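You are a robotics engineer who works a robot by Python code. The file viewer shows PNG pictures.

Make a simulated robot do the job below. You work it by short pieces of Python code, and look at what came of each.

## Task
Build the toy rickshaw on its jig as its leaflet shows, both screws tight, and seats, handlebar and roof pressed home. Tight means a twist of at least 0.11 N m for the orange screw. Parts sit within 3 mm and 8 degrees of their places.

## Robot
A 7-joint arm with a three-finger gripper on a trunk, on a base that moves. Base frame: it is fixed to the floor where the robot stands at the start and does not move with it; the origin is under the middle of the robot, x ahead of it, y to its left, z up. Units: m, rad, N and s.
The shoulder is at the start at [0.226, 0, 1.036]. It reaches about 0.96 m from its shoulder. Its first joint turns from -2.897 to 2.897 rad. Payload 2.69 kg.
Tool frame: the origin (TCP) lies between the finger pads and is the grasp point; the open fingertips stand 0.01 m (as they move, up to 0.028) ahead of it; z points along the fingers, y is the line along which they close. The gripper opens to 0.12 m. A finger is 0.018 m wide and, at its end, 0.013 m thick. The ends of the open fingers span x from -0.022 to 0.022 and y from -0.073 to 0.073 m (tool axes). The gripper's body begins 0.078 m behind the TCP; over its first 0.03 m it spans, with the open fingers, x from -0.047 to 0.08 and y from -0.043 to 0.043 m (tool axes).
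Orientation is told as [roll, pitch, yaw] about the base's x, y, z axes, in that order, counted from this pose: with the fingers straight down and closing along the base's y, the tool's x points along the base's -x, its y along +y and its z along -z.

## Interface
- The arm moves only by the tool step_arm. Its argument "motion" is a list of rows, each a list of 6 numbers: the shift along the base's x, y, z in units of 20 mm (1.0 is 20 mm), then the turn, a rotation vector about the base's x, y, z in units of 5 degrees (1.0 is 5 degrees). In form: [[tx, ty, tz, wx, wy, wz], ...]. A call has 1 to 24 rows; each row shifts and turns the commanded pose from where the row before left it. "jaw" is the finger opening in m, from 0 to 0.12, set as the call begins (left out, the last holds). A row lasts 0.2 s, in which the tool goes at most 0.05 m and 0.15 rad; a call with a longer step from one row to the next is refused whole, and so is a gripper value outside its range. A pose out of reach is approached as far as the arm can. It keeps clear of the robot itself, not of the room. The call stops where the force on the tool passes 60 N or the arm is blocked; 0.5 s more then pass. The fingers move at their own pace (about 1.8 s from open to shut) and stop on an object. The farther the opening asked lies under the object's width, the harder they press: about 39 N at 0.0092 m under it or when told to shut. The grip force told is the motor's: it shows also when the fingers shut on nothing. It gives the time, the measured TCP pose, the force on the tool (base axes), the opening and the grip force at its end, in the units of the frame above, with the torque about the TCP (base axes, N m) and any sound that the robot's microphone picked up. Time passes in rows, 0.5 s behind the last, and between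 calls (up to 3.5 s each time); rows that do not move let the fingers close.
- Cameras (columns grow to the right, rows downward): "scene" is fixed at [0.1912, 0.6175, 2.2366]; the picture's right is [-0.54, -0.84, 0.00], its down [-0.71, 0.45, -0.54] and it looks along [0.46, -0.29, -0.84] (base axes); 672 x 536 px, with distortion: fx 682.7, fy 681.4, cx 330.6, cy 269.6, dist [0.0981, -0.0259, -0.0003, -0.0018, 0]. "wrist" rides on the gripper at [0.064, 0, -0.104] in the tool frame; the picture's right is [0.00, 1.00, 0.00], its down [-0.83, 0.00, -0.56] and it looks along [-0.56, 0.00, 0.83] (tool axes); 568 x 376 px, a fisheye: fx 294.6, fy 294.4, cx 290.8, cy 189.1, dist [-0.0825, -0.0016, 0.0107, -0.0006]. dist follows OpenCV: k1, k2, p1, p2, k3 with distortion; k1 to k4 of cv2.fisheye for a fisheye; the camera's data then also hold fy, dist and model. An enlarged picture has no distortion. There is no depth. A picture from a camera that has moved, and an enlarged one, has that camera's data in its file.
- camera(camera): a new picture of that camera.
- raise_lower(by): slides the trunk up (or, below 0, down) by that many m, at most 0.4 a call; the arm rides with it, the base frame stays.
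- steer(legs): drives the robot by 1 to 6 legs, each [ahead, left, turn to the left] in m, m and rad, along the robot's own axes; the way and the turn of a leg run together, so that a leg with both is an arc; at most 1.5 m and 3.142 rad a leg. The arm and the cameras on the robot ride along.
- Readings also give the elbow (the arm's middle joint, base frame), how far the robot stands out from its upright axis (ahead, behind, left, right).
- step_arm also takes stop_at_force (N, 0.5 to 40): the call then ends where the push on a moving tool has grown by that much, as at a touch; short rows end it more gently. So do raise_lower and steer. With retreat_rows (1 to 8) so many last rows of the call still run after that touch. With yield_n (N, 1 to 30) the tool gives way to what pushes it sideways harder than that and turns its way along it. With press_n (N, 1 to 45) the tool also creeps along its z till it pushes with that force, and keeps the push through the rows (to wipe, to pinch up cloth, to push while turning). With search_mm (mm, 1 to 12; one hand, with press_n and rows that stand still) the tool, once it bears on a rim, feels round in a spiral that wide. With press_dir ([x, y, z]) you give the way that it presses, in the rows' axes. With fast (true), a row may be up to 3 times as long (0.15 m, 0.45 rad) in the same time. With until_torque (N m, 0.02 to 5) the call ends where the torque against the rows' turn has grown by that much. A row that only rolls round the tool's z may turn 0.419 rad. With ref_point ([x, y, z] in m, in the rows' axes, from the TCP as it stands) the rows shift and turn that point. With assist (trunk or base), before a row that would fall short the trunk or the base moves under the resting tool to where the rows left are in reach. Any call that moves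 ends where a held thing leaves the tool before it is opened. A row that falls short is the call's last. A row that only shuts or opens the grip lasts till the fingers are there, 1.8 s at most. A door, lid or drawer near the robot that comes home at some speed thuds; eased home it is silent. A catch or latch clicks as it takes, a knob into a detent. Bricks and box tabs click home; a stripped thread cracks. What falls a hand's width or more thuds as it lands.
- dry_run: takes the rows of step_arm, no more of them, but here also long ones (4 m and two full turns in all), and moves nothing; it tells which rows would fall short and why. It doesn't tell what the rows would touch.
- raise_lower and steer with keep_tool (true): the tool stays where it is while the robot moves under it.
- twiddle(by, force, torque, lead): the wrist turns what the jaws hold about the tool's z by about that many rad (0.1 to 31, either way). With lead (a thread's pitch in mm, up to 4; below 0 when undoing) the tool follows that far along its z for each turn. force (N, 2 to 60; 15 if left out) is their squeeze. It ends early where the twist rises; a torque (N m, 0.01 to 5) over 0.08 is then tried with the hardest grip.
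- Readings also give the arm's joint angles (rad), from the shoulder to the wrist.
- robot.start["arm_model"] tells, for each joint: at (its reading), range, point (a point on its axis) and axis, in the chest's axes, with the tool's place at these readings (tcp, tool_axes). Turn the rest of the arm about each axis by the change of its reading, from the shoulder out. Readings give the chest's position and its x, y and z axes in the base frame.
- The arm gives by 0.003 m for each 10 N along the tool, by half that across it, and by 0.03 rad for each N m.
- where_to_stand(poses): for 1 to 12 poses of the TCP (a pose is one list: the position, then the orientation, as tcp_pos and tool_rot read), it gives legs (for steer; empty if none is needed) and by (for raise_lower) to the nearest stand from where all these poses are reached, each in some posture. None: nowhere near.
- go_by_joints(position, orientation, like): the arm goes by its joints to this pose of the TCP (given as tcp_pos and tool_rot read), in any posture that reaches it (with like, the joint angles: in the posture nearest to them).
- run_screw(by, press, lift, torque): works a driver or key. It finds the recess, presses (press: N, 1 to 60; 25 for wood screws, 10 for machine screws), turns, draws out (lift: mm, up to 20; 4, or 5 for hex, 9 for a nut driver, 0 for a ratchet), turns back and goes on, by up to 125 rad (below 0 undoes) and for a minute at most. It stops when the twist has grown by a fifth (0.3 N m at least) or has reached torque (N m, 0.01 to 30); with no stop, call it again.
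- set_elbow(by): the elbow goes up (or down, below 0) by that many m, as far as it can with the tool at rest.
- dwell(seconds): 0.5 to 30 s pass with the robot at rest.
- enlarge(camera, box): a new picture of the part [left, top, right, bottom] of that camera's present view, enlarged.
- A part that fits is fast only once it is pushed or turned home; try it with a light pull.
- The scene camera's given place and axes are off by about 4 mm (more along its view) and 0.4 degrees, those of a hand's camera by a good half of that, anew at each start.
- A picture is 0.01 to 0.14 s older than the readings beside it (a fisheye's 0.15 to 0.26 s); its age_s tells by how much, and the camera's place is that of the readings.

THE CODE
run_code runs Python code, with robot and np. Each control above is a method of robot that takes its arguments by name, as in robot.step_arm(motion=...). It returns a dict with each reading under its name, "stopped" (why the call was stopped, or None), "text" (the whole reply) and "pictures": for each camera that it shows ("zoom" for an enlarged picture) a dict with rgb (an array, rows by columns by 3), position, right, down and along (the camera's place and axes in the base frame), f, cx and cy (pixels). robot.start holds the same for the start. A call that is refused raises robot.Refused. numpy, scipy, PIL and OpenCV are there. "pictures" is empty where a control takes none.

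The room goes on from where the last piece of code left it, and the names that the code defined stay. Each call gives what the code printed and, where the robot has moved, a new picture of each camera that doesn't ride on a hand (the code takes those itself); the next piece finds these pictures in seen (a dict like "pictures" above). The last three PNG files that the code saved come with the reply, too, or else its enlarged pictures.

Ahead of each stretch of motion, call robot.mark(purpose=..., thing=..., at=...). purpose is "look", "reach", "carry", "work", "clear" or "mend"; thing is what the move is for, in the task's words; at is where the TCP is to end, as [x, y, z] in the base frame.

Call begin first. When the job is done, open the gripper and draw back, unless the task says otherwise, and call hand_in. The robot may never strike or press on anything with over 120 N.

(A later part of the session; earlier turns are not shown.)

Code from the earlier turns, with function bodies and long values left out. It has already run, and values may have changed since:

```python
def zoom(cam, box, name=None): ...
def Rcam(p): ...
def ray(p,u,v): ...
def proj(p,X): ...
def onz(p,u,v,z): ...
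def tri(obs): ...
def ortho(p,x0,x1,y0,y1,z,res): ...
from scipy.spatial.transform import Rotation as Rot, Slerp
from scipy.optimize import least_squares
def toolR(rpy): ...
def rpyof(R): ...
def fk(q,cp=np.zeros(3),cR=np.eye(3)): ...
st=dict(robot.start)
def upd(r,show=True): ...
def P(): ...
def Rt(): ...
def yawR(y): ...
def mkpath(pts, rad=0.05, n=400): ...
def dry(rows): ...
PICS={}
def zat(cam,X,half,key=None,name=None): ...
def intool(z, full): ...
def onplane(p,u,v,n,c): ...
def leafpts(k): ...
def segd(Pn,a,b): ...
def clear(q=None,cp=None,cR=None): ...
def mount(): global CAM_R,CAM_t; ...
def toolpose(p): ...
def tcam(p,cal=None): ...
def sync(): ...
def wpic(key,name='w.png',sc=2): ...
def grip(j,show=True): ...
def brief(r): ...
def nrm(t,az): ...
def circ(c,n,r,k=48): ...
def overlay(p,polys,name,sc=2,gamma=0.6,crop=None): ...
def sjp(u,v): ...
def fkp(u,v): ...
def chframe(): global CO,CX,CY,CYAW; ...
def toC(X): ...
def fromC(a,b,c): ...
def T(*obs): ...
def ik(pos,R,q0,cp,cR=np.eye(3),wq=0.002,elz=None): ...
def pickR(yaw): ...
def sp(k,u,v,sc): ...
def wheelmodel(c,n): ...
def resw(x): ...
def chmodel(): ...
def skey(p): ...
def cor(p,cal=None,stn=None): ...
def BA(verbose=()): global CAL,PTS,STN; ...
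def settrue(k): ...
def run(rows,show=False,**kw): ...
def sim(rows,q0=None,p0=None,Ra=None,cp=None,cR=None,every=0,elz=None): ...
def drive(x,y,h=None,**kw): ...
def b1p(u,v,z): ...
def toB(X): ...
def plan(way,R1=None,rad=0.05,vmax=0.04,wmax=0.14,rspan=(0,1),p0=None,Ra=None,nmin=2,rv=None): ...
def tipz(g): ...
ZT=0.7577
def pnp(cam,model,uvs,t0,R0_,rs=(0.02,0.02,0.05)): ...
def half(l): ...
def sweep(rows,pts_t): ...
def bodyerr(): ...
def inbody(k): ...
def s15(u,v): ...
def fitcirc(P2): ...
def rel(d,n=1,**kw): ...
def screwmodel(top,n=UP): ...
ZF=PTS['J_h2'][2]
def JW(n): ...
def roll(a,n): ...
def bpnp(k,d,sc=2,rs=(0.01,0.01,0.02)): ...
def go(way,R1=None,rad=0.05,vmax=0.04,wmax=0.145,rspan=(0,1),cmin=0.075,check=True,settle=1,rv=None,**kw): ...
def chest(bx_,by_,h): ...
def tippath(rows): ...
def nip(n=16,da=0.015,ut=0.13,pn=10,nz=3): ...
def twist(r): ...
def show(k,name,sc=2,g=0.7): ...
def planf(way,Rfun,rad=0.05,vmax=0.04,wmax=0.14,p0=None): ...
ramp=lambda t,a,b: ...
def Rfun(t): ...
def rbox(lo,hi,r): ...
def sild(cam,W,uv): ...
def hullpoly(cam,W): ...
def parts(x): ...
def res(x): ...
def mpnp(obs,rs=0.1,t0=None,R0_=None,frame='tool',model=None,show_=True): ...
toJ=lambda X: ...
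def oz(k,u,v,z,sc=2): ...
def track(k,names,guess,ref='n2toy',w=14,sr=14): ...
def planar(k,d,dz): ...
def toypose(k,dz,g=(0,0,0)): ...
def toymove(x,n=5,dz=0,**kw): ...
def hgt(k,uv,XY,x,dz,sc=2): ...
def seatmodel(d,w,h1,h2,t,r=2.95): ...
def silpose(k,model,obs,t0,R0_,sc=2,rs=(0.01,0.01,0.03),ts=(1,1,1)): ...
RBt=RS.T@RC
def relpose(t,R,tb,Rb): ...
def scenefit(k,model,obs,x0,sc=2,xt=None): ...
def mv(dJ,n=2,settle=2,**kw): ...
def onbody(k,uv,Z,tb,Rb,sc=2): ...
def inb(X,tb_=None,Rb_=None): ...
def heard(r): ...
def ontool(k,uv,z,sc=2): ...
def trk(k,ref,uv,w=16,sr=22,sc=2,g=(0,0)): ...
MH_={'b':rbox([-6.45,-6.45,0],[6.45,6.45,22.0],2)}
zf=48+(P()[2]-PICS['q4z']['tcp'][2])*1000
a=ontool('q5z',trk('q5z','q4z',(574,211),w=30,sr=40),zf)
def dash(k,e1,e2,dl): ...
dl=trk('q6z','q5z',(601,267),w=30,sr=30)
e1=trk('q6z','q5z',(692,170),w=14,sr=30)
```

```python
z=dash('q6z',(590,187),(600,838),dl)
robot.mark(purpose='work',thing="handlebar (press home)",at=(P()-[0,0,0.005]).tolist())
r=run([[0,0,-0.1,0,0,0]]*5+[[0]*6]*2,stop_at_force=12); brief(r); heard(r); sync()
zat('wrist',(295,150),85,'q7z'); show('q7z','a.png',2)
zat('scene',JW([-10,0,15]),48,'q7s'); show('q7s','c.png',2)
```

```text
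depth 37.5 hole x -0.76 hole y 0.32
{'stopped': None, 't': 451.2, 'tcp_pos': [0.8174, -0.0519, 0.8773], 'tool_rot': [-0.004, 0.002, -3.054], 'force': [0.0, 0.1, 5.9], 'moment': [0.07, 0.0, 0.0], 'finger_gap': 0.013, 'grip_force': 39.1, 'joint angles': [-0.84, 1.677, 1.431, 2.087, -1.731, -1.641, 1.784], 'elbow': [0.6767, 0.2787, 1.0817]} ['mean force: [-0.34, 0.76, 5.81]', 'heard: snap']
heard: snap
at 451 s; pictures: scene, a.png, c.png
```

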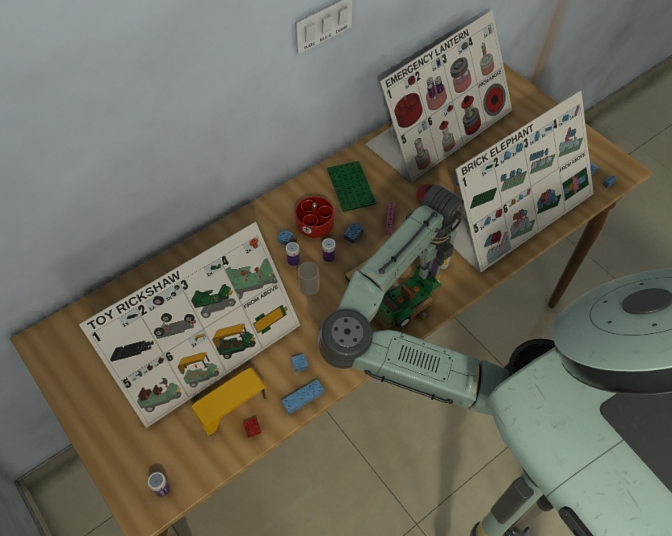

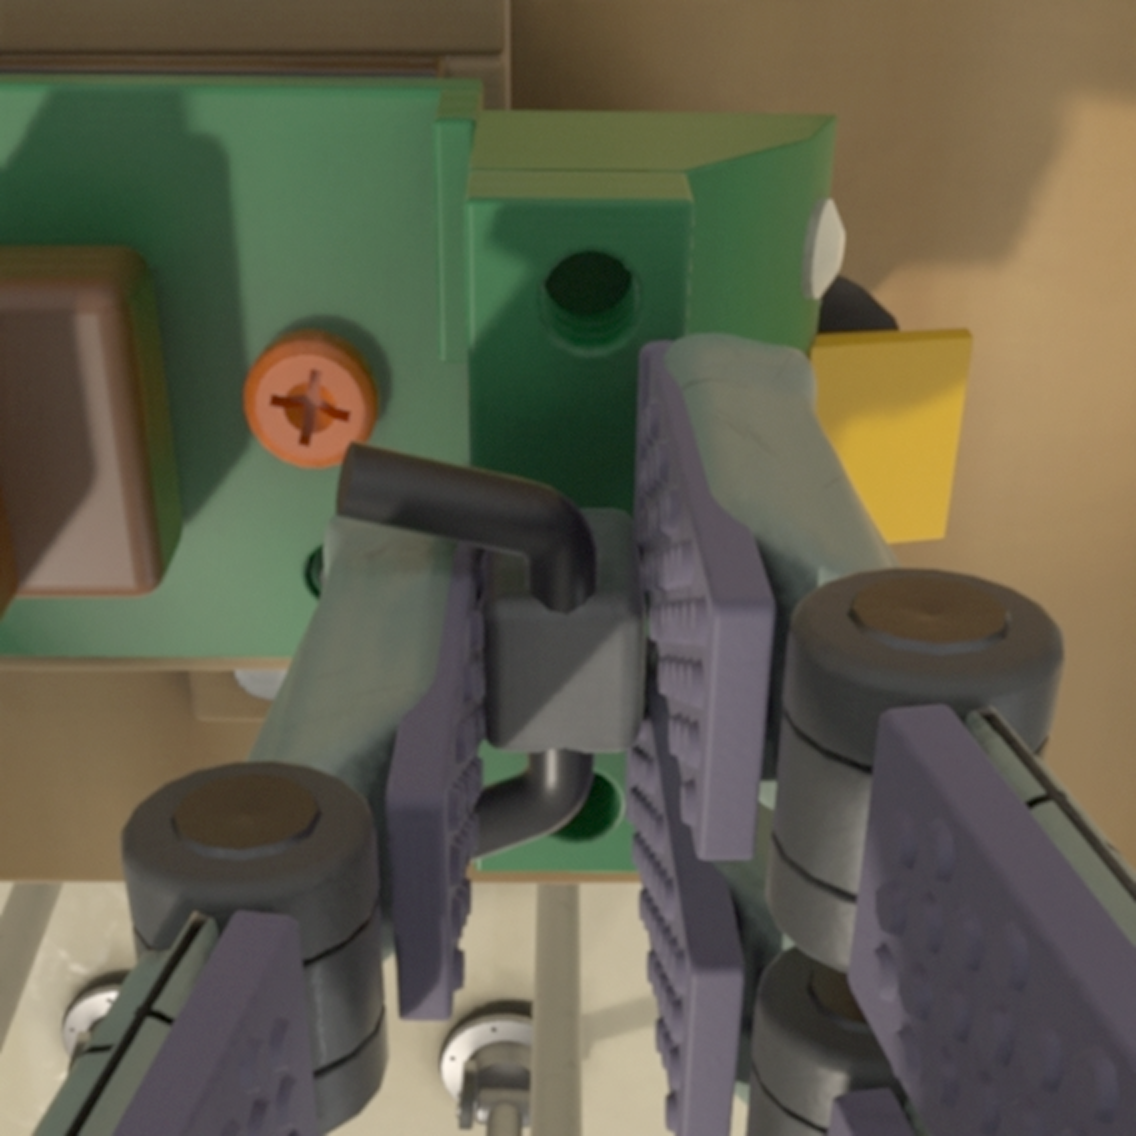

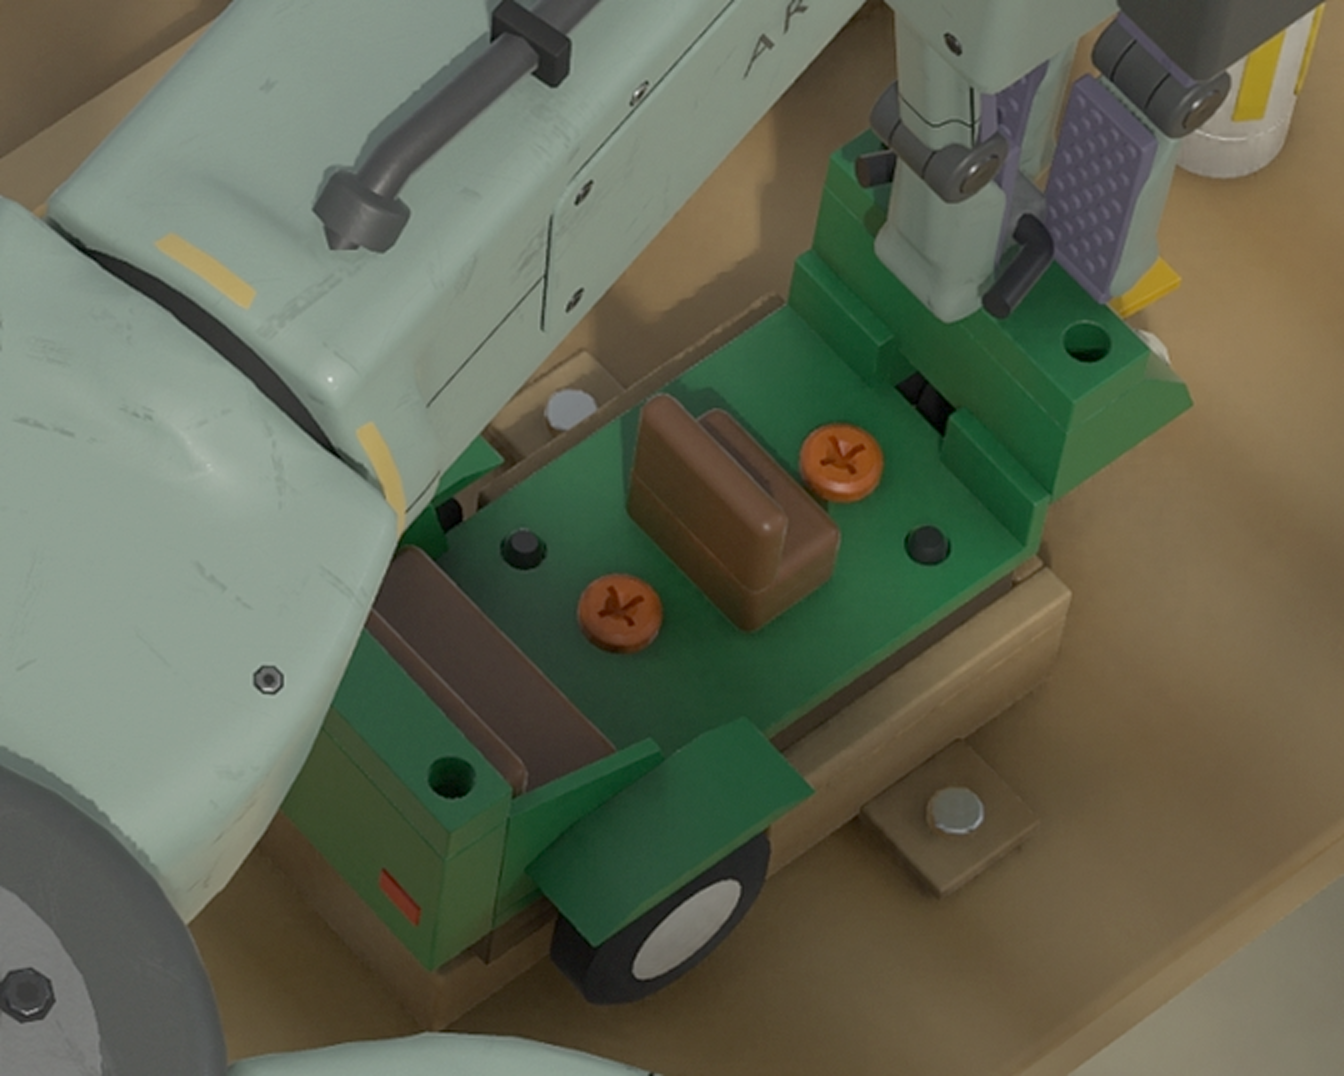

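```python
dash('q7z',(590,199),(600,871),(589,303))
r=mv([0,0,7.5],3); heard(r)
zat('wrist',(295,150),85,'q8z')
for uv in [(589,303),(311,405),(686,199),(505,60)]: print(uv,np.round(np.array(trk('q8z','q7z',uv))-uv,1))
show('r0','a.png',2); show('p1roof','b.png',2); show('n0roof','c.png',2)
for k in ['r0','p1roof','W0','n1roof']: print(k,PICS[k]['position'])
```

```text
depth 30.6 hole x -0.05 hole y 0.3
{'stopped': None, 't': 452.3, 'tcp_pos': [0.8179, -0.0506, 0.8809], 'tool_rot': [0.002, -0.005, -3.056], 'force': [-1.2, 1.3, -2.9], 'moment': [-0.19, 0.13, 0.14], 'finger_gap': 0.013, 'grip_force': 39.0, 'joint angles': [-0.843, 1.676, 1.419, 2.079, -1.744, -1.648, 1.794], 'elbow': [0.6773, 0.2792, 1.0823]} ['mean force: [-1.08, 0.08, -3.07]']
heard: None
(589, 303) [-0.1 -0.1]
(311, 405) [4.1 1.7]
(686, 199) [-0.8 -0. ]
(505, 60) [ 0.9 -1.2]
r0 [0.6583 0.0017 1.1641]
p1roof [ 0.7567 -0.1269  0.9453]
W0 [0.4254 0.3395 1.1035]
n1roof [0.9074 0.0486 1.0526]
at 452 s; pictures: scene, a.png, b.png, c.png
```

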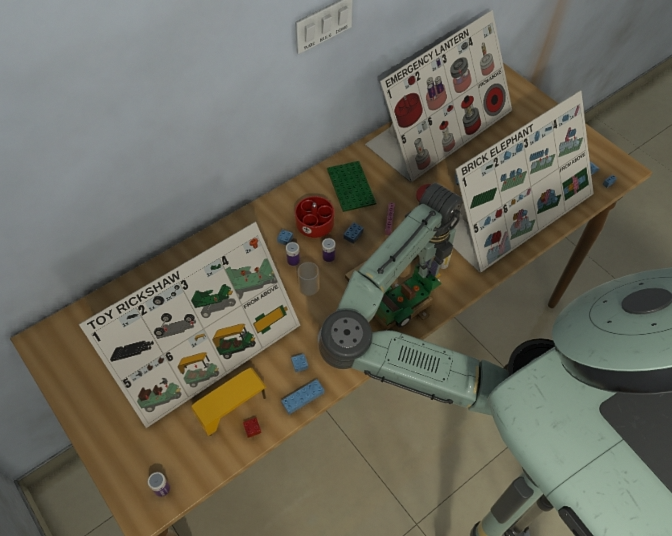

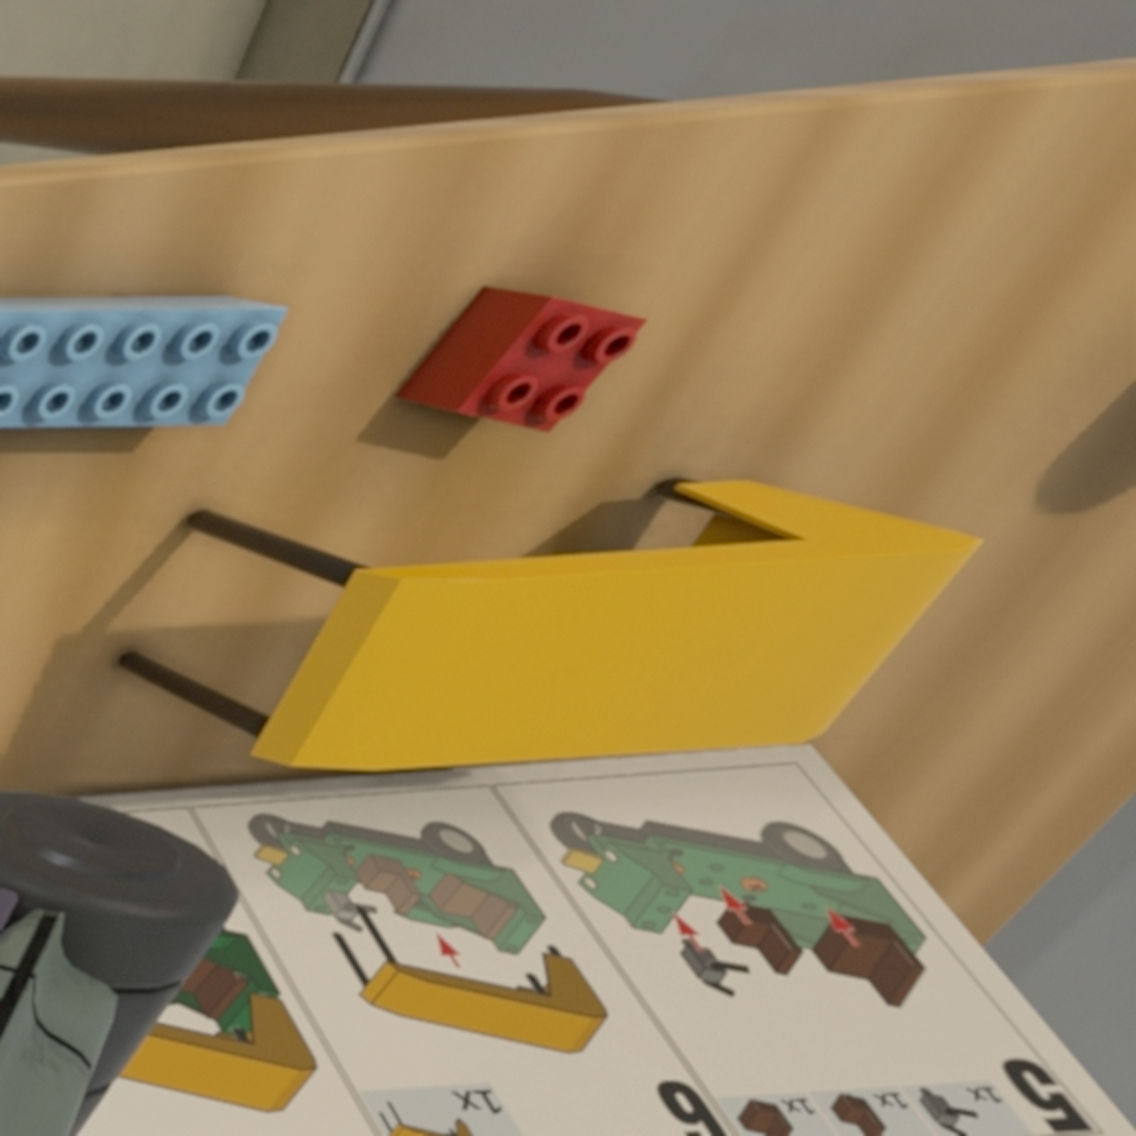

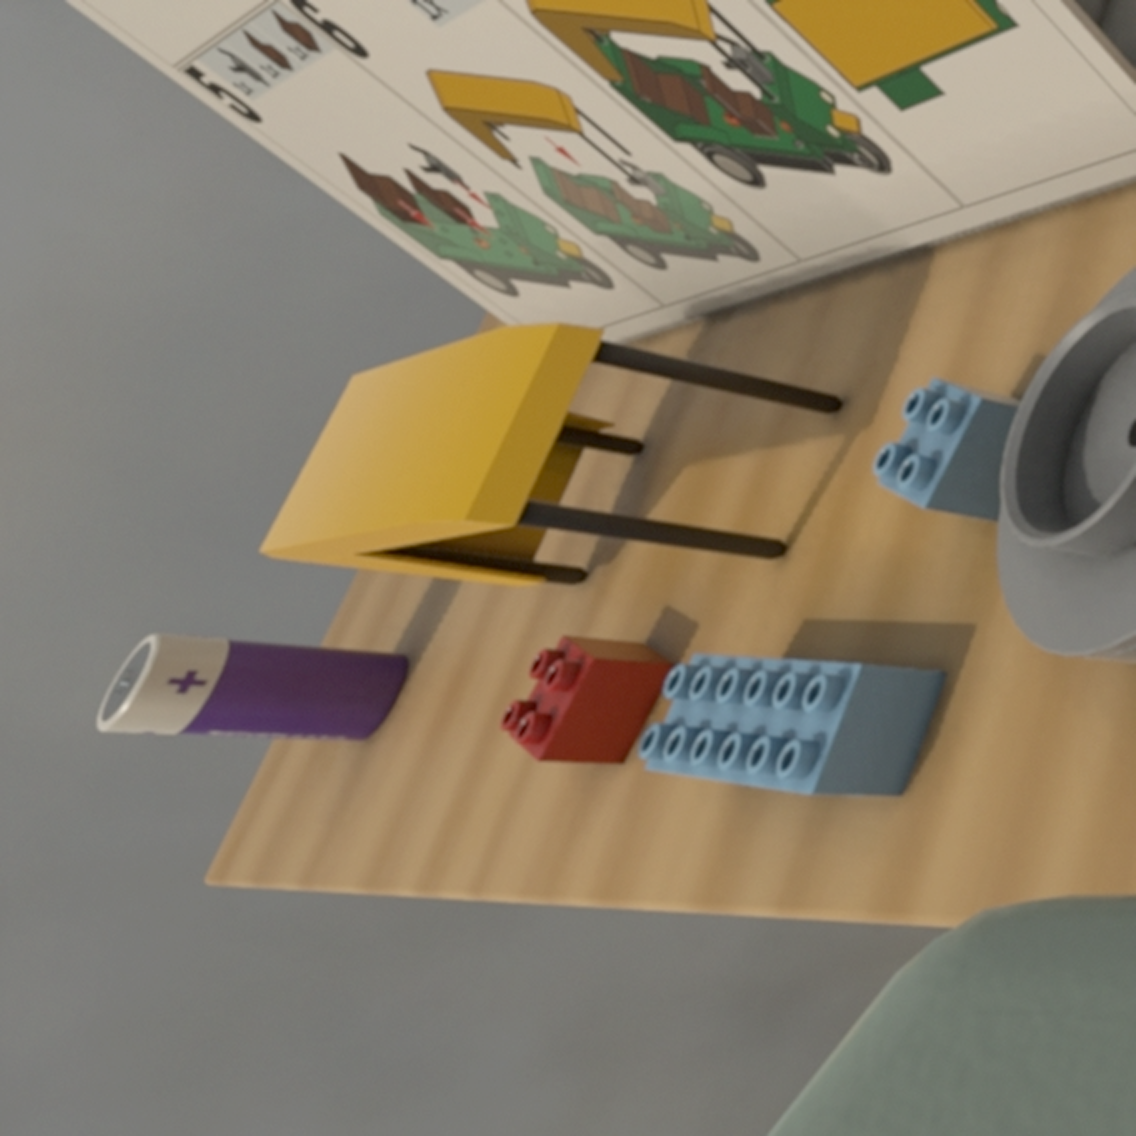

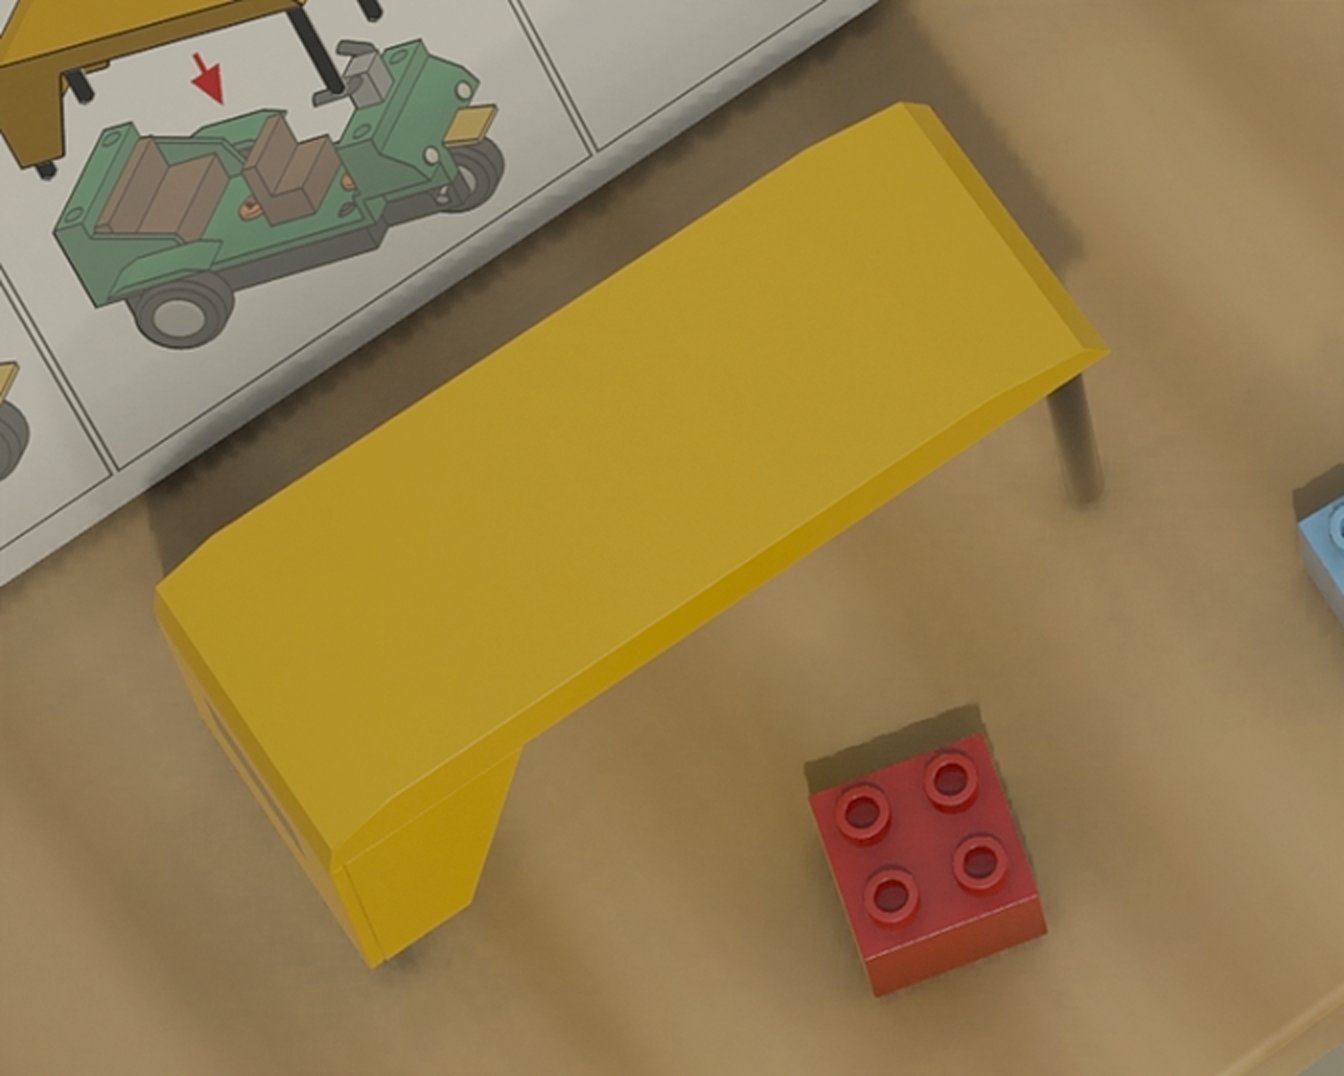

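```python
RO={'fFR':[('r0',194,516),('p1roof',784,549),('n0roof',1087,494),('n1roof',481,1025)],'fFL':[('r0',124,657),('p1roof',839,404),('n1roof',412,927)],'fRR':[('r0',664,485),('p1roof',583,575)],'fRL':[('p1roof',641,448),('n1roof',111,918)],
'tR':[('r0',357,568),('p1roof',516,526),('n0roof',1109,351),('n1roof',365,1076)],'tL':[('r0',250,754),('p1roof',604,329),('n0roof',930,106),('n1roof',248,938)],
'nR':[('r0',398,578),('p1roof',466,519),('n0roof',1083,349)],'nL':[('r0',294,766),('p1roof',559,323),('n0roof',901,102),('n1roof',207,935)],
'rR':[('r0',983,541),('p1roof',259,551),('n0roof',331,850)],'jR':[('r0',805,539),('p1roof',358,553),('n0roof',522,747)],'bR':[('r0',675,485),('p1roof',546,579),('n0roof',471,903)],'cR':[('r0',750,480),('n0roof',374,967)],
'kL':[('r0',365,772),('p1roof',508,326),('n0roof',803,152)]}
RP={}
for n,obs in RO.items():
    X,e=T(*[sp(k,u,v,2) for k,u,v in obs]); RP[n]=X; print(n,X,np.round(toC(X)-[0,0,(ZT-CO[2])*1000],1),e)
for n in ['fFR','fFL','fRR','fRL']: print(n,[np.round(toC(oz(k,u,v,ZT))[:2],1) for k,u,v in RO[n]])
```

```text
fFR [0.7856 0.4211 0.7589] [-422.4    8.6    1.2] [0.3 2.  0.4 1.6]
fFL [0.8335 0.4238 0.7596] [-420.9   56.5    1.9] [0.2 2.1 1.9]
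fRR [0.7769 0.5673 0.7566] [-568.7   12.8   -1.1] [0.6 0.6]
fRL [0.8236 0.5659 0.7588] [-563.3   59.2    1.1] [1.5 1.5]
tR [0.7814 0.413  0.8187] [-414.7    3.7   61. ] [0.6 1.8 0.7 1.5]
tL [0.8386 0.4165 0.8192] [-413.2   61.1   61.5] [0.4 1.6 0.3 1.6]
nR [0.782  0.4178 0.8256] [-419.4    4.7   67.9] [0.8 0.7 0.3]
nL [0.8389 0.422  0.8263] [-418.6   61.9   68.6] [1.3 1.  0.5 0.3]
rR [0.7714 0.5671 0.8275] [-569.1    7.3   69.8] [0.8 1.4 0.7]
jR [0.7738 0.5319 0.8172] [-533.8    6.6   59.5] [1.3 1.2 0.5]
bR [0.7728 0.5495 0.7707] [-551.4    7.2   13. ] [1.2 1.3 0.6]
cR [0.7699 0.5684 0.7738] [-570.5    5.9   16.1] [0.1 0.1]
kL [0.8384 0.441  0.8302] [-437.5   63.    72.5] [0.6 0.4 0.3]
fFR [array([-424.1,    9.1]), array([-422.4,   10.3]), array([-422.2,    8.7]), array([-425.5,    6.7])]
fFL [array([-422.9,   57.4]), array([-422.4,   58.7]), array([-425.3,   54.7])]
fRR [array([-567. ,   11.7]), array([-565.8,   13. ])]
fRL [array([-563.3,   60.4]), array([-567.6,   57.9])]
at 452 s; pictures: none, as the robot has not moved
```

```python
YR=CYAW-0.02; RR_=yawR(YR)
Pr_=fromC(-493.8-24,34.4+0.5,0); Pr_[2]=0.838; print(Pr_)
robot.mark(purpose='reach',thing='roof',at=Pr_.tolist())
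r=run([[0,0,-0.17,0,0,0],[0]*6],jaw=0.024); brief(r); sync()
assert r['finger_gap']>0.018
p=P()
rows=plan([p+[0,0,0.065],Pr_+[0,0,0.11],Pr_+[0,0,0.04]],RR_,rad=0.03,vmax=0.042,rspan=(0.12,0.9))+[[0]*6]*2
sim(rows,every=4); assert sim.emax<0.002 and sim.cmin>0.075
r=run(rows,jaw=0.078); brief(r); sync()
wpic('t1','w.png'); zat('wrist',(291,170),125,'t1z'); show('t1z','a.png',2)
x8=toypose('t1toy',0,(0,0,-0.007)); show('t1toy','b.png',2)
```

```text
[0.8034 0.5185 0.838 ]
{'stopped': None, 't': 452.9, 'tcp_pos': [0.8181, -0.0523, 0.8779], 'tool_rot': [-0.001, -0.002, -3.054], 'force': [0.1, 0.6, -0.5], 'moment': [0.02, -0.06, -0.03], 'finger_gap': 0.0242, 'grip_force': 0.1, 'joint angles': [-0.84, 1.676, 1.424, 2.082, -1.735, -1.648, 1.789], 'elbow': [0.6786, 0.2789, 1.0839]} []
0 [ 0.8196 -0.0515  0.8894] [-0.84  1.69  1.4   2.07 -1.76 -1.66  1.79] 0.0 elb [0.68 0.28 1.09] {'rick': 0.32, 'ele': 0.162, 'lan': 0.387}
4 [0.8171 0.0352 0.9449] [-1.05  1.73  1.27  2.06 -1.86 -1.75  1.81] 0.0 elb [0.62 0.33 1.11] {'rick': 0.281, 'ele': 0.251, 'lan': 0.458}
8 [0.8126 0.1958 0.9459] [-1.38  1.7   1.27  1.98 -1.81 -1.79  1.76] 0.0 elb [0.51 0.38 1.1 ] {'rick': 0.185, 'ele': 0.409, 'lan': 0.573}
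12 [0.808  0.3563 0.947 ] [-1.54  1.7   1.32  1.7  -1.74 -1.8   1.74] 0.0 elb [0.46 0.39 1.09] {'rick': 0.17, 'ele': 0.53, 'lan': 0.706}
16 [0.8035 0.5135 0.9373] [-1.5   1.71  1.39  1.22 -1.64 -1.78  1.76] 0.0 elb [0.47 0.39 1.09] {'rick': 0.158, 'ele': 0.53, 'lan': 0.822}
20 [0.8034 0.5185 0.878 ] [-1.52  1.63  1.45  1.25 -1.59 -1.71  1.76] 0.0 elb [0.47 0.4  1.06] {'rick': 0.129, 'ele': 0.53, 'lan': 0.822}
21 [0.8034 0.5185 0.878 ] [-1.52  1.63  1.45  1.25 -1.59 -1.71  1.76] 0.0 elb [0.47 0.4  1.06] {'rick': 0.129, 'ele': 0.53, 'lan': 0.822}
rows 22 emax 0.0 cmin 0.129
{'stopped': None, 't': 457.3, 'tcp_pos': [0.8014, 0.5161, 0.8773], 'tool_rot': [-0.002, 0.004, -1.511], 'force': [0.3, 0.2, 0.1], 'moment': [0.0, -0.01, -0.02], 'finger_gap': 0.0787, 'grip_force': 0.0, 'joint angles': [-1.531, 1.676, 1.508, 1.269, -1.649, -1.663, 1.758], 'elbow': [0.4642, 0.3932, 1.0767]} ['mean force: [-0.05, 0.11, -0.45]']
lost B_s1 0.41307926
lost B_s2 0.43116274
lost D_L 0.47175068
lost D_M 0.36877644
t1toy X,Y,yaw,res [-0.4422 -0.1881 -0.0019  0.3067]
rms 0.0 vs map mm [-0.3111 -0.2381 -0.8642] rot [-0.0114  0.0014 -0.0001]
at 457 s; pictures: scene, w.png, a.png, b.png
```

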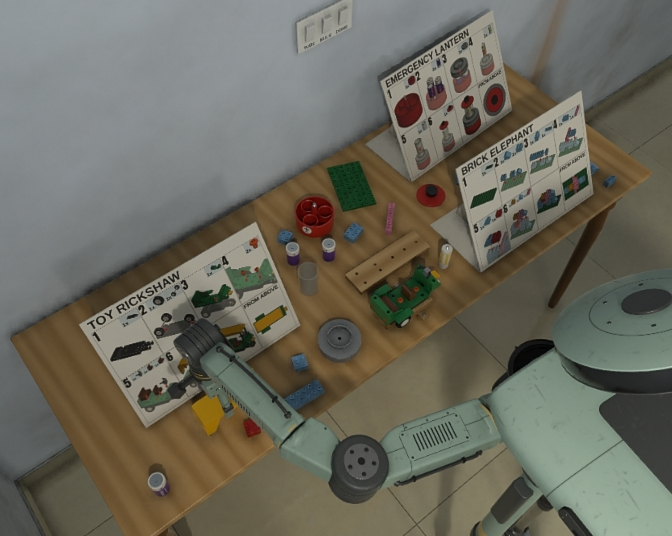

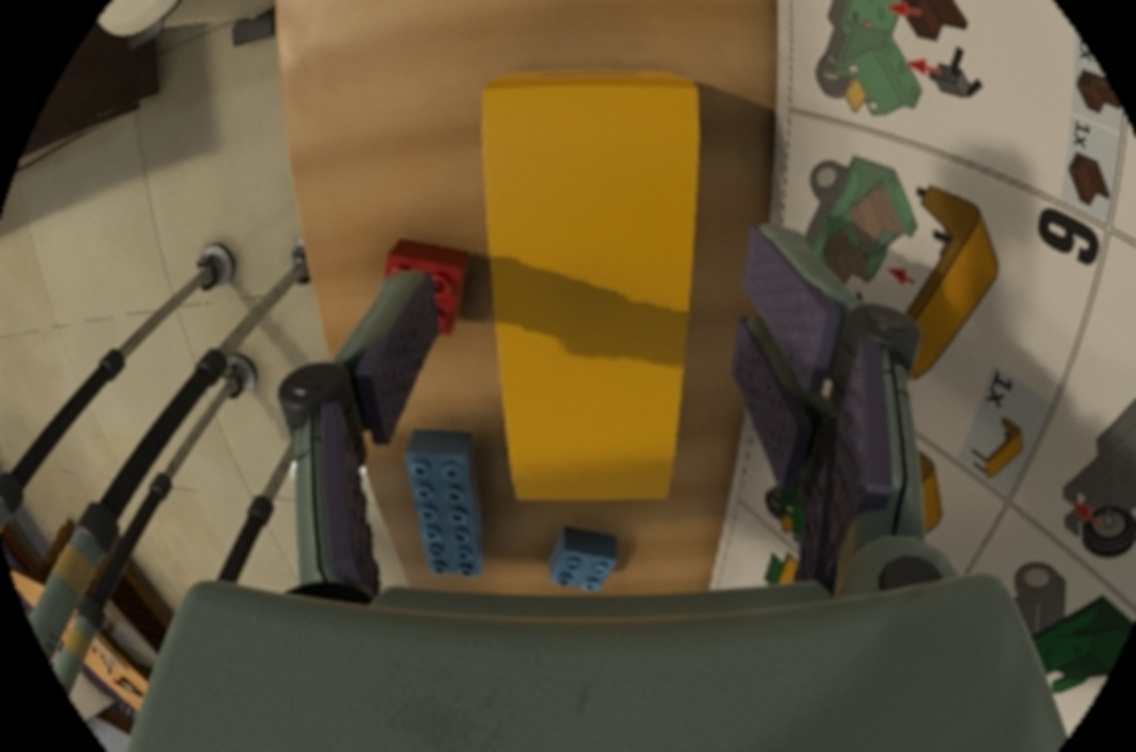

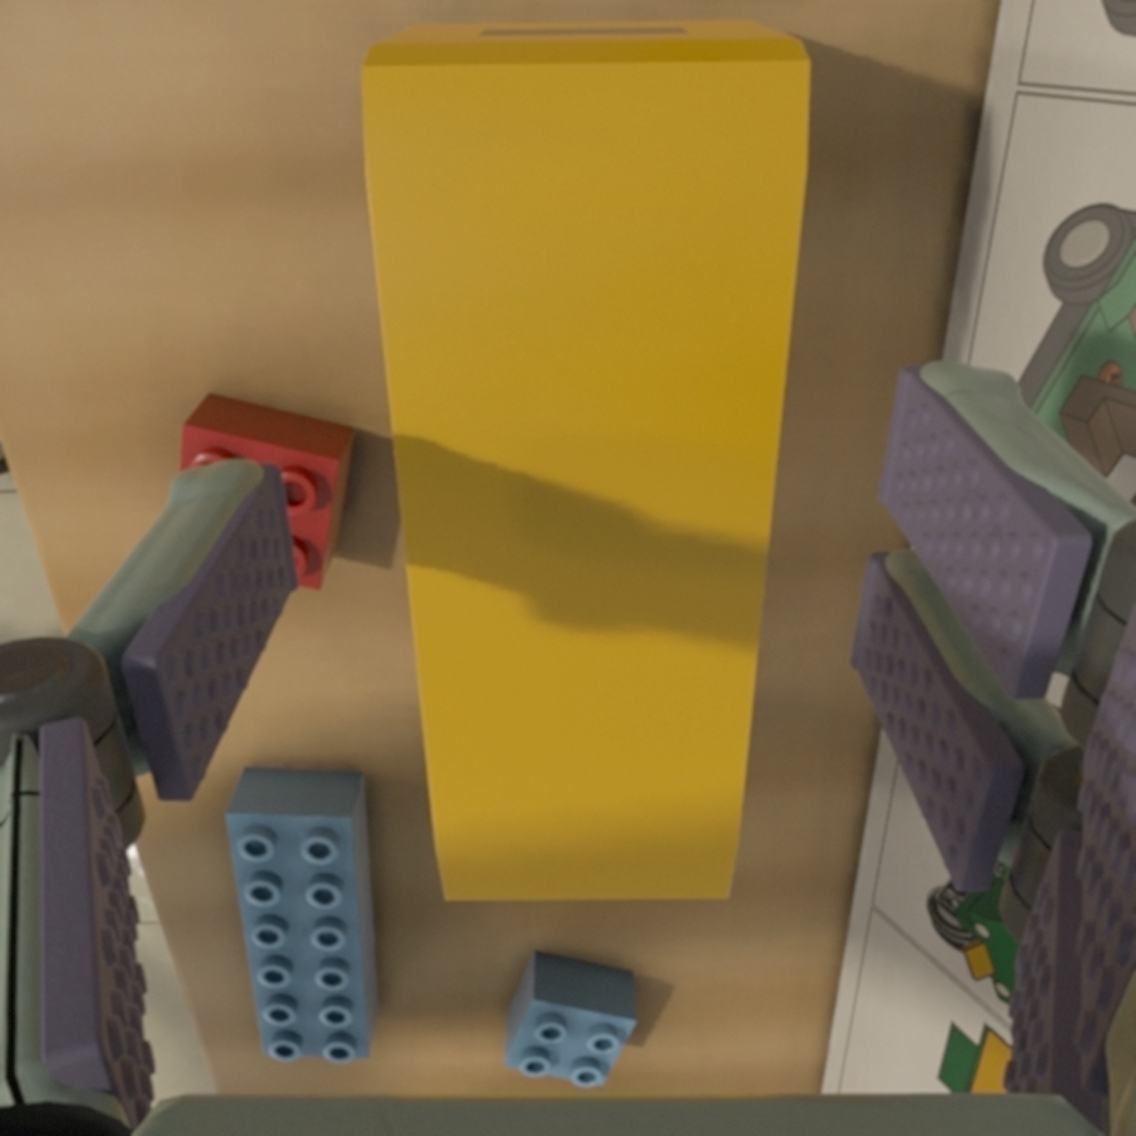

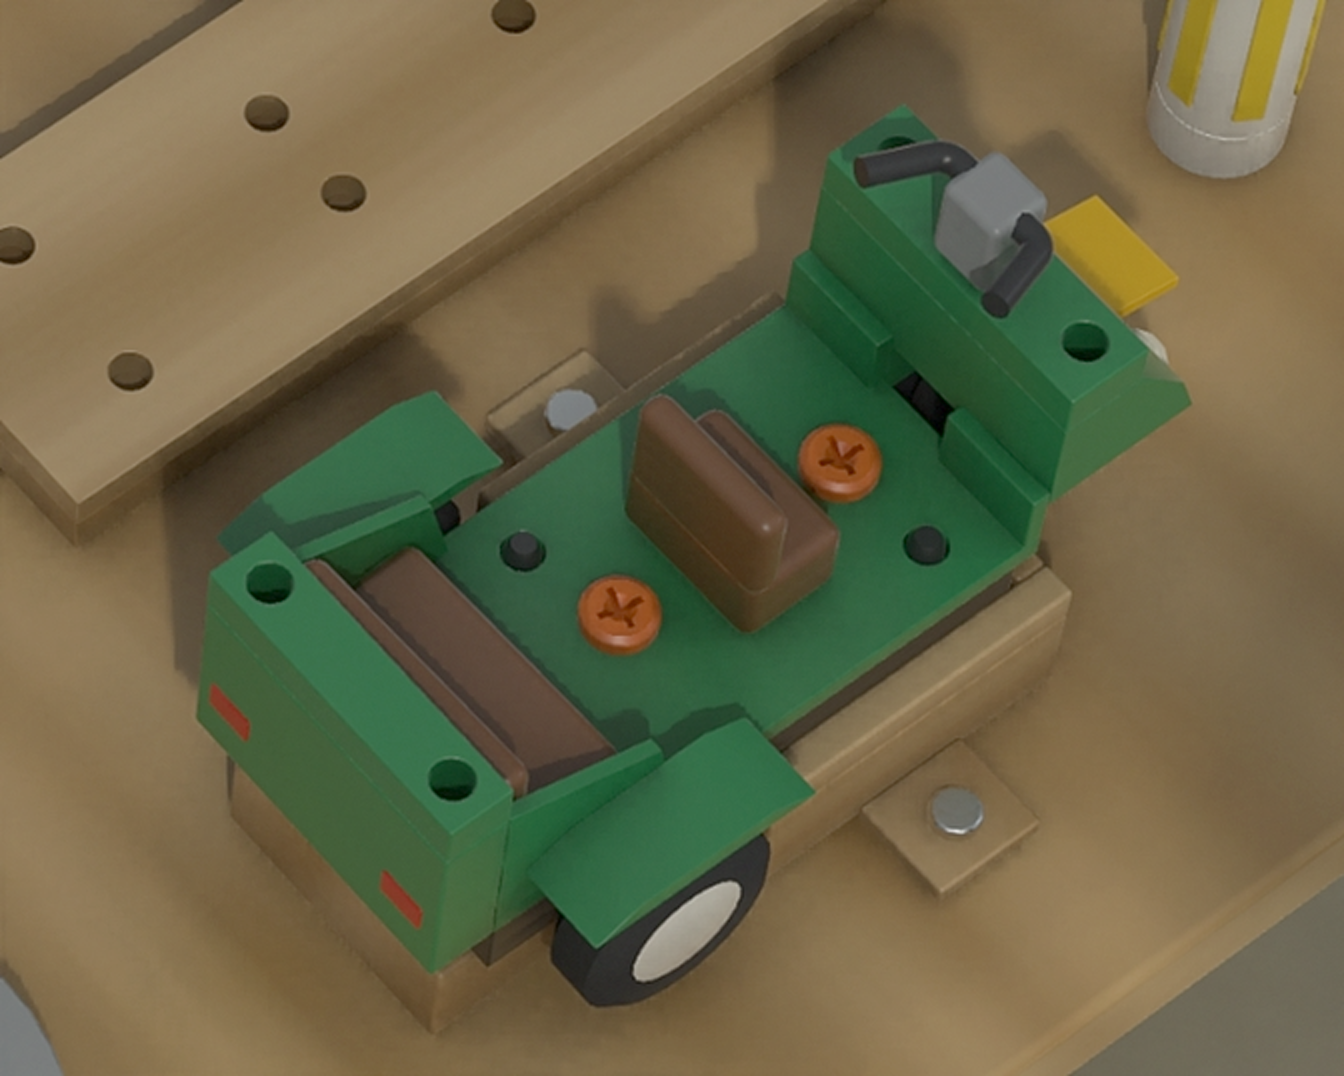

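```python
zt=(P()[2]-0.826)*1000
a=(ontool('t1z',(363,68),zt)+ontool('t1z',(809,59),zt))/2; b=(ontool('t1z',(444,899),zt)+ontool('t1z',(731,897),zt))/2; print(a,b,np.arctan2((a-b)[1],(a-b)[0]))
zat('scene',(232,402),52,'t1s')
yo=np.interp(0,[b[0],a[0]],[b[1],a[1]])
tg=P()+Rt()@np.array([0.002,yo/1000,0]); tg[2]=0.838
r=go([tg],yawR(st['tool_rot'][2]-np.arctan2((a-b)[1],(a-b)[0])),vmax=0.008,check=False,settle=2,stop_at_force=3,jaw=0.07)
zat('wrist',(291,170),125,'t2z')
r=grip(0.0,False); brief(r); sync()
zat('wrist',(291,170),125,'t3z'); show('t3z','a.png',2); show('t2z','b.png',2)
```

```text
[52.5816  0.3162 50.0415] [-97.5112   2.4317  50.0415] -0.014093579530103241
{'stopped': None, 't': 459.6, 'tcp_pos': [0.8025, 0.5197, 0.8385], 'tool_rot': [-0.007, -0.002, -1.496], 'force': [0.4, 0.2, 0.3], 'moment': [-0.03, -0.01, 0.0], 'finger_gap': 0.0693, 'grip_force': 0.1, 'joint angles': [-1.525, 1.628, 1.55, 1.262, -1.621, -1.616, 1.749], 'elbow': [0.4646, 0.3939, 1.0618]} ['mean force: [0.04, 0.36, -0.08]']
{'stopped': None, 't': 460.8, 'tcp_pos': [0.8025, 0.5197, 0.8387], 'tool_rot': [-0.007, -0.002, -1.496], 'force': [0.8, 0.4, 1.9], 'moment': [0.07, 0.01, 0.02], 'finger_gap': 0.058, 'grip_force': 37.8, 'joint angles': [-1.525, 1.628, 1.55, 1.26, -1.621, -1.616, 1.749], 'elbow': [0.4646, 0.3939, 1.0618]} ['mean force: [-0.01, -0.07, 0.63]']
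at 461 s; pictures: scene, a.png, b.png
```

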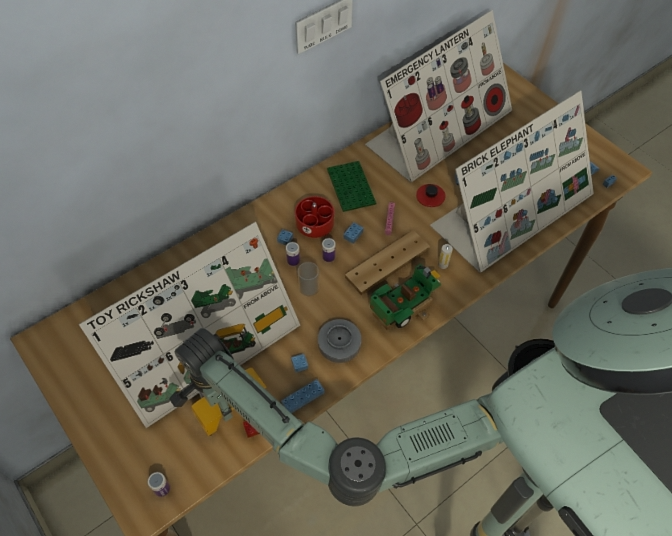

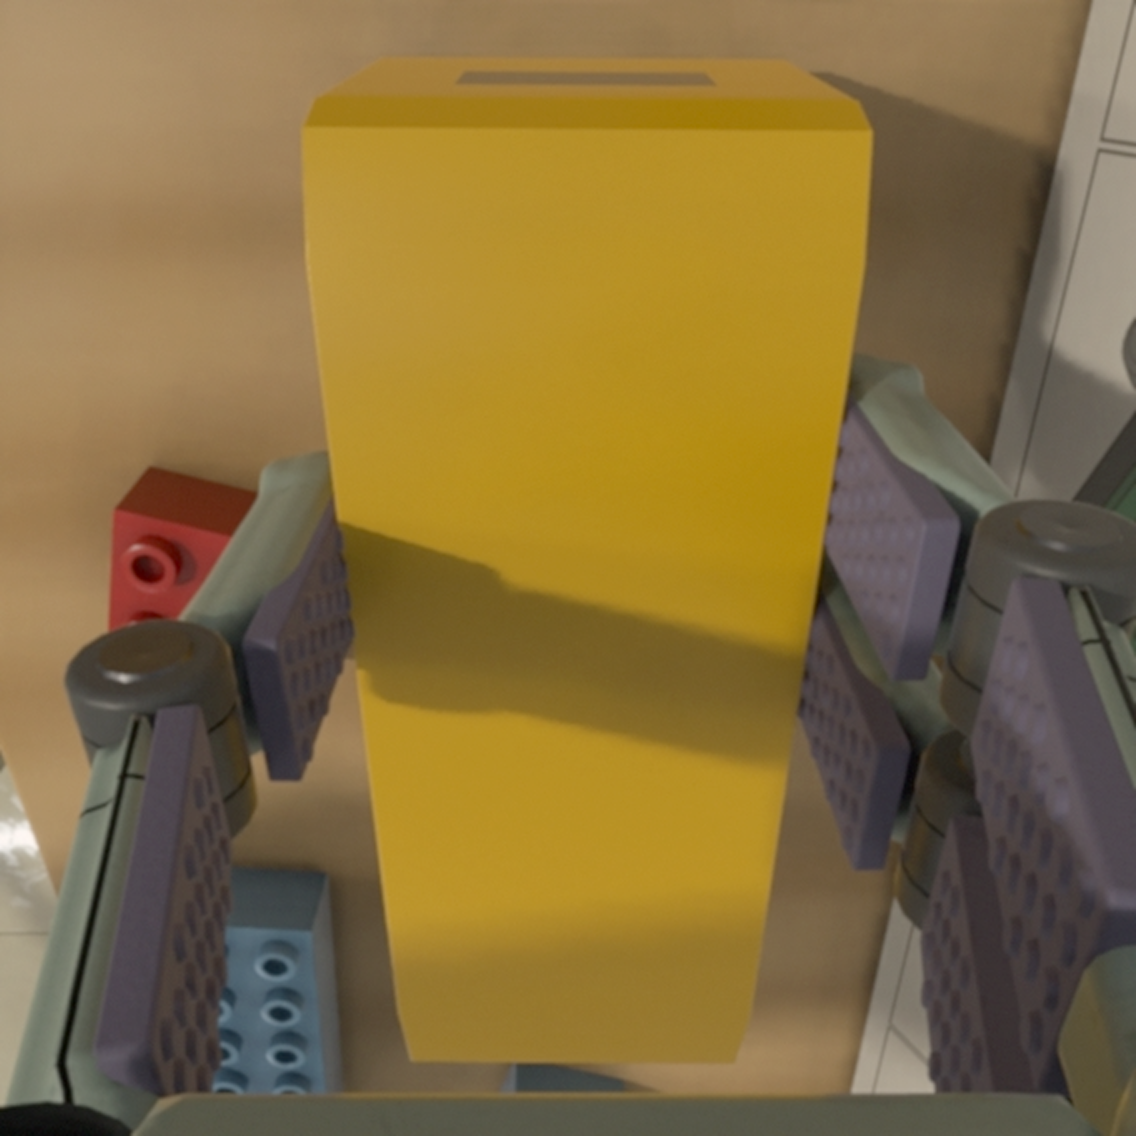

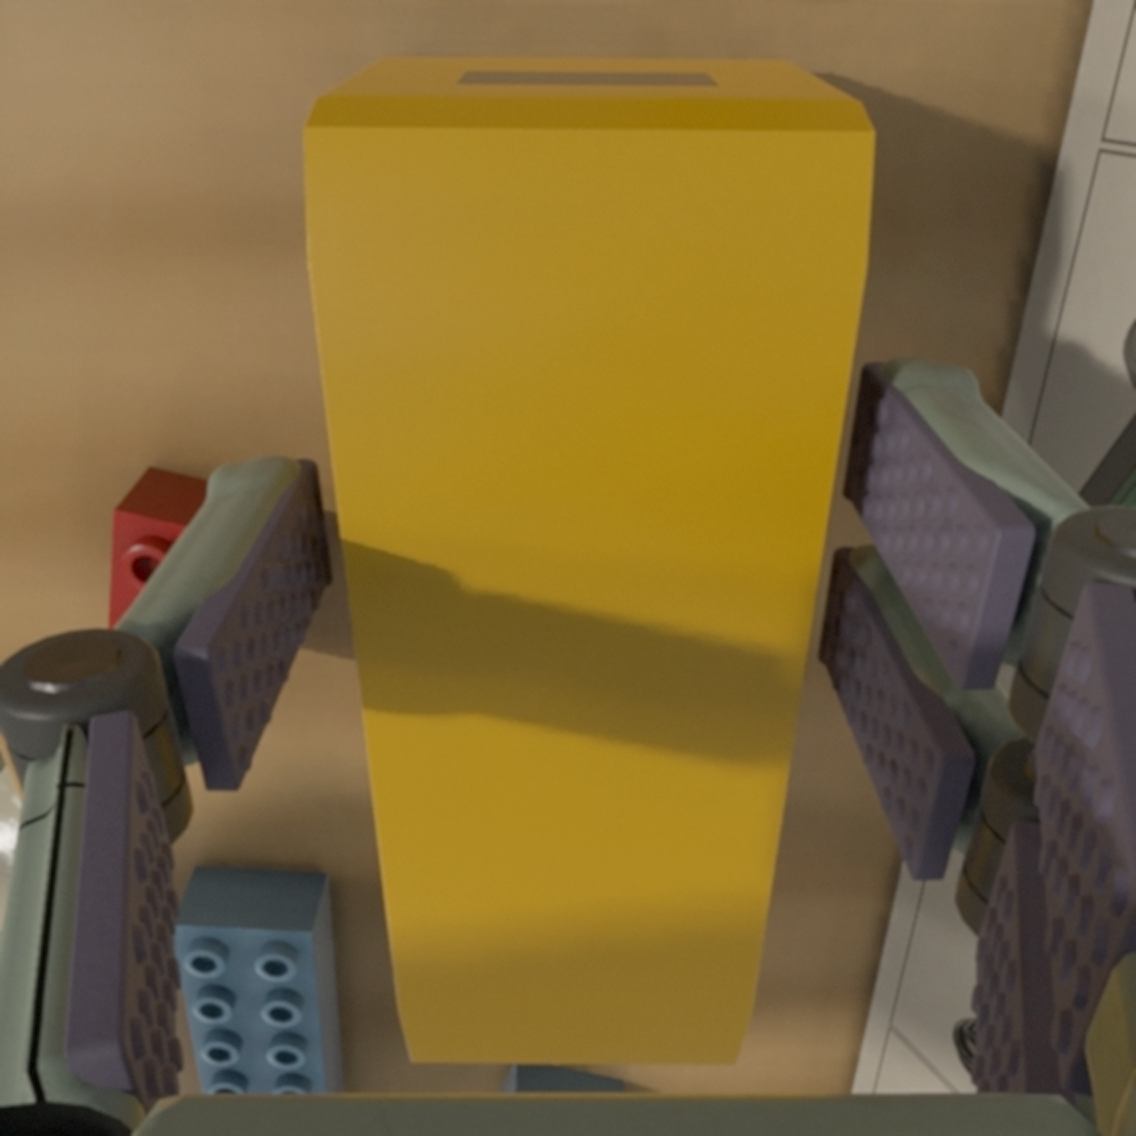

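```python
RO2={k:list(v) for k,v in RO.items()}
for k,d in {'t2z':{'rR':(305,126),'rL':(875,131),'sR':(319,97),'sL':(861,101),'cR':(386,58),'cL':(789,60),'nR':(412,1061),'nL':(738,1064)},'t1z':{'rR':(363,68),'rL':(809,59),'sR':(371,46),'sL':(802,39),'cR':(415,26),'cL':(752,20),'nR':(444,899),'nL':(731,897)},'n0roof':{'sR':(329,870),'rL':(157,588),'sL':(156,610)}}.items():
    for n,uv in d.items(): RO2.setdefault(n,[]).append((k,*uv))
NM='tnkrscjb'; init={'t':(80,61),'n':(75,68),'k':(56,72),'r':(-75,70),'s':(-77,62),'c':(-77,14),'j':(-40,60),'b':(-57,13)}
VK2=['r0','p1roof','n0roof','n1roof','t1z','t2z']; CM2={k:cor(k) for k in VK2}
def rmodel(x):
    M={'fFR':[71.05,-24,0],'fFL':[71.05,24,0],'fRR':[-71.05,-24,0],'fRL':[-71.05,24,0]}
    for i,n in enumerate(NM):
        M[n+'R']=[x[4+2*i],-x[3]/2,x[5+2*i]]; M[n+'L']=[x[4+2*i],x[3]/2,x[5+2*i]]
    return {k:np.array(v,float) for k,v in M.items()}
def res(x):
    M=rmodel(x); Rz=Rot.from_rotvec([0,0,x[2]/100]).as_matrix(); o=[]
    for n,obs in RO2.items():
        for k,u,v in obs:
            i=VK2.index(k); dv=x[20+6*i:26+6*i]; W=fromC(*(Rot.from_rotvec(dv[3:]/100).as_matrix()@Rz@M[n]+[x[0],x[1],(ZT-CO[2])*1000]+dv[:3]))
            o.append((proj(CM2[k],W)[0]-((np.array([u,v])+.5)/2-.5))/(1.2 if n[0]=='f' else 0.6))
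    V=x[20:].reshape(-1,6); o+= [V[:,:3].ravel()/2,V[:,3:].ravel()/0.4,[(x[3]-57.8)/0.3,(x[12]-x[14])/0.2,(x[15]-x[19])/0.3,(x[5]-x[17])/0.3]]
    return np.concatenate(o)
s=least_squares(res,np.r_[-493.8,34.4,-2,57.8,np.array([init[n] for n in NM]).ravel(),np.zeros(36)]); RM=rmodel(s.x)
print(s.x[:4],np.sqrt(np.mean(s.fun**2))); print({k:np.round(v,1).tolist() for k,v in RM.items() if k[-1]=='L'}); print(s.x[20:].reshape(-1,6).round(1))
RT3={'rR':(303,126),'rL':(873,131),'sR':(317,97),'sL':(859,101),'cR':(384,58),'cL':(787,60),'nR':(411,1061),'nL':(737,1063)}
tR_,RRt=mpnp({'t3z':(2,RT3)},rs=(0.01,0.01,0.01),t0=np.array([-0.024,0,0.0805]),R0_=np.diag([-1.,1,-1]),model=RM); print(tR_*1000,Rot.from_matrix(np.diag([-1.,1,-1]).T@RRt).as_rotvec())
for n in ['fFR','fFL','fRR','fRL']: print(n,tR_*1000+RRt@RM[n])
```

```text
[-494.0146   34.4501   -1.6479   57.5201] 1.1610099546627122
{'fFL': [71.0, 24.0, 0.0], 'fRL': [-71.0, 24.0, 0.0], 'tL': [79.4, 28.8, 60.2], 'nL': [74.7, 28.8, 68.1], 'kL': [55.7, 28.8, 72.3], 'rL': [-75.1, 28.8, 69.1], 'sL': [-76.9, 28.8, 61.4], 'cL': [-77.1, 28.8, 13.7], 'jL': [-39.6, 28.8, 59.5], 'bL': [-57.3, 28.8, 13.0]}
[[-0.3 -0.3  0.7 -0.2  0.1  0.1]
 [ 0.4  1.3 -0.1  0.7  0.4 -0.4]
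 [ 1.1  0.1 -0.3 -0.2 -0.6 -0.1]
 [-0.3 -1.5  1.1 -0.2  0.2 -0.2]
 [-1.  -0.7  0.1  0.5 -0.4  0.4]
 [ 0.2  1.   1.4  0.4 -0.5  0.2]]
rms 0.28 vs map mm [-493.5395   35.6571  -40.9031] rot [ 0.0035 -0.0058 -0.0141]
[-25.3239   0.3509  80.5929] [ 0.0094 -0.0016 -0.0037]
fFR [-96.2838 -23.9138  80.7041]
fFL [-96.4627  24.0837  80.2508]
fRR [ 45.815  -23.3819  80.935 ]
fRL [45.6361 24.6157 80.4817]
at 461 s; pictures: none, as the robot has not moved
```

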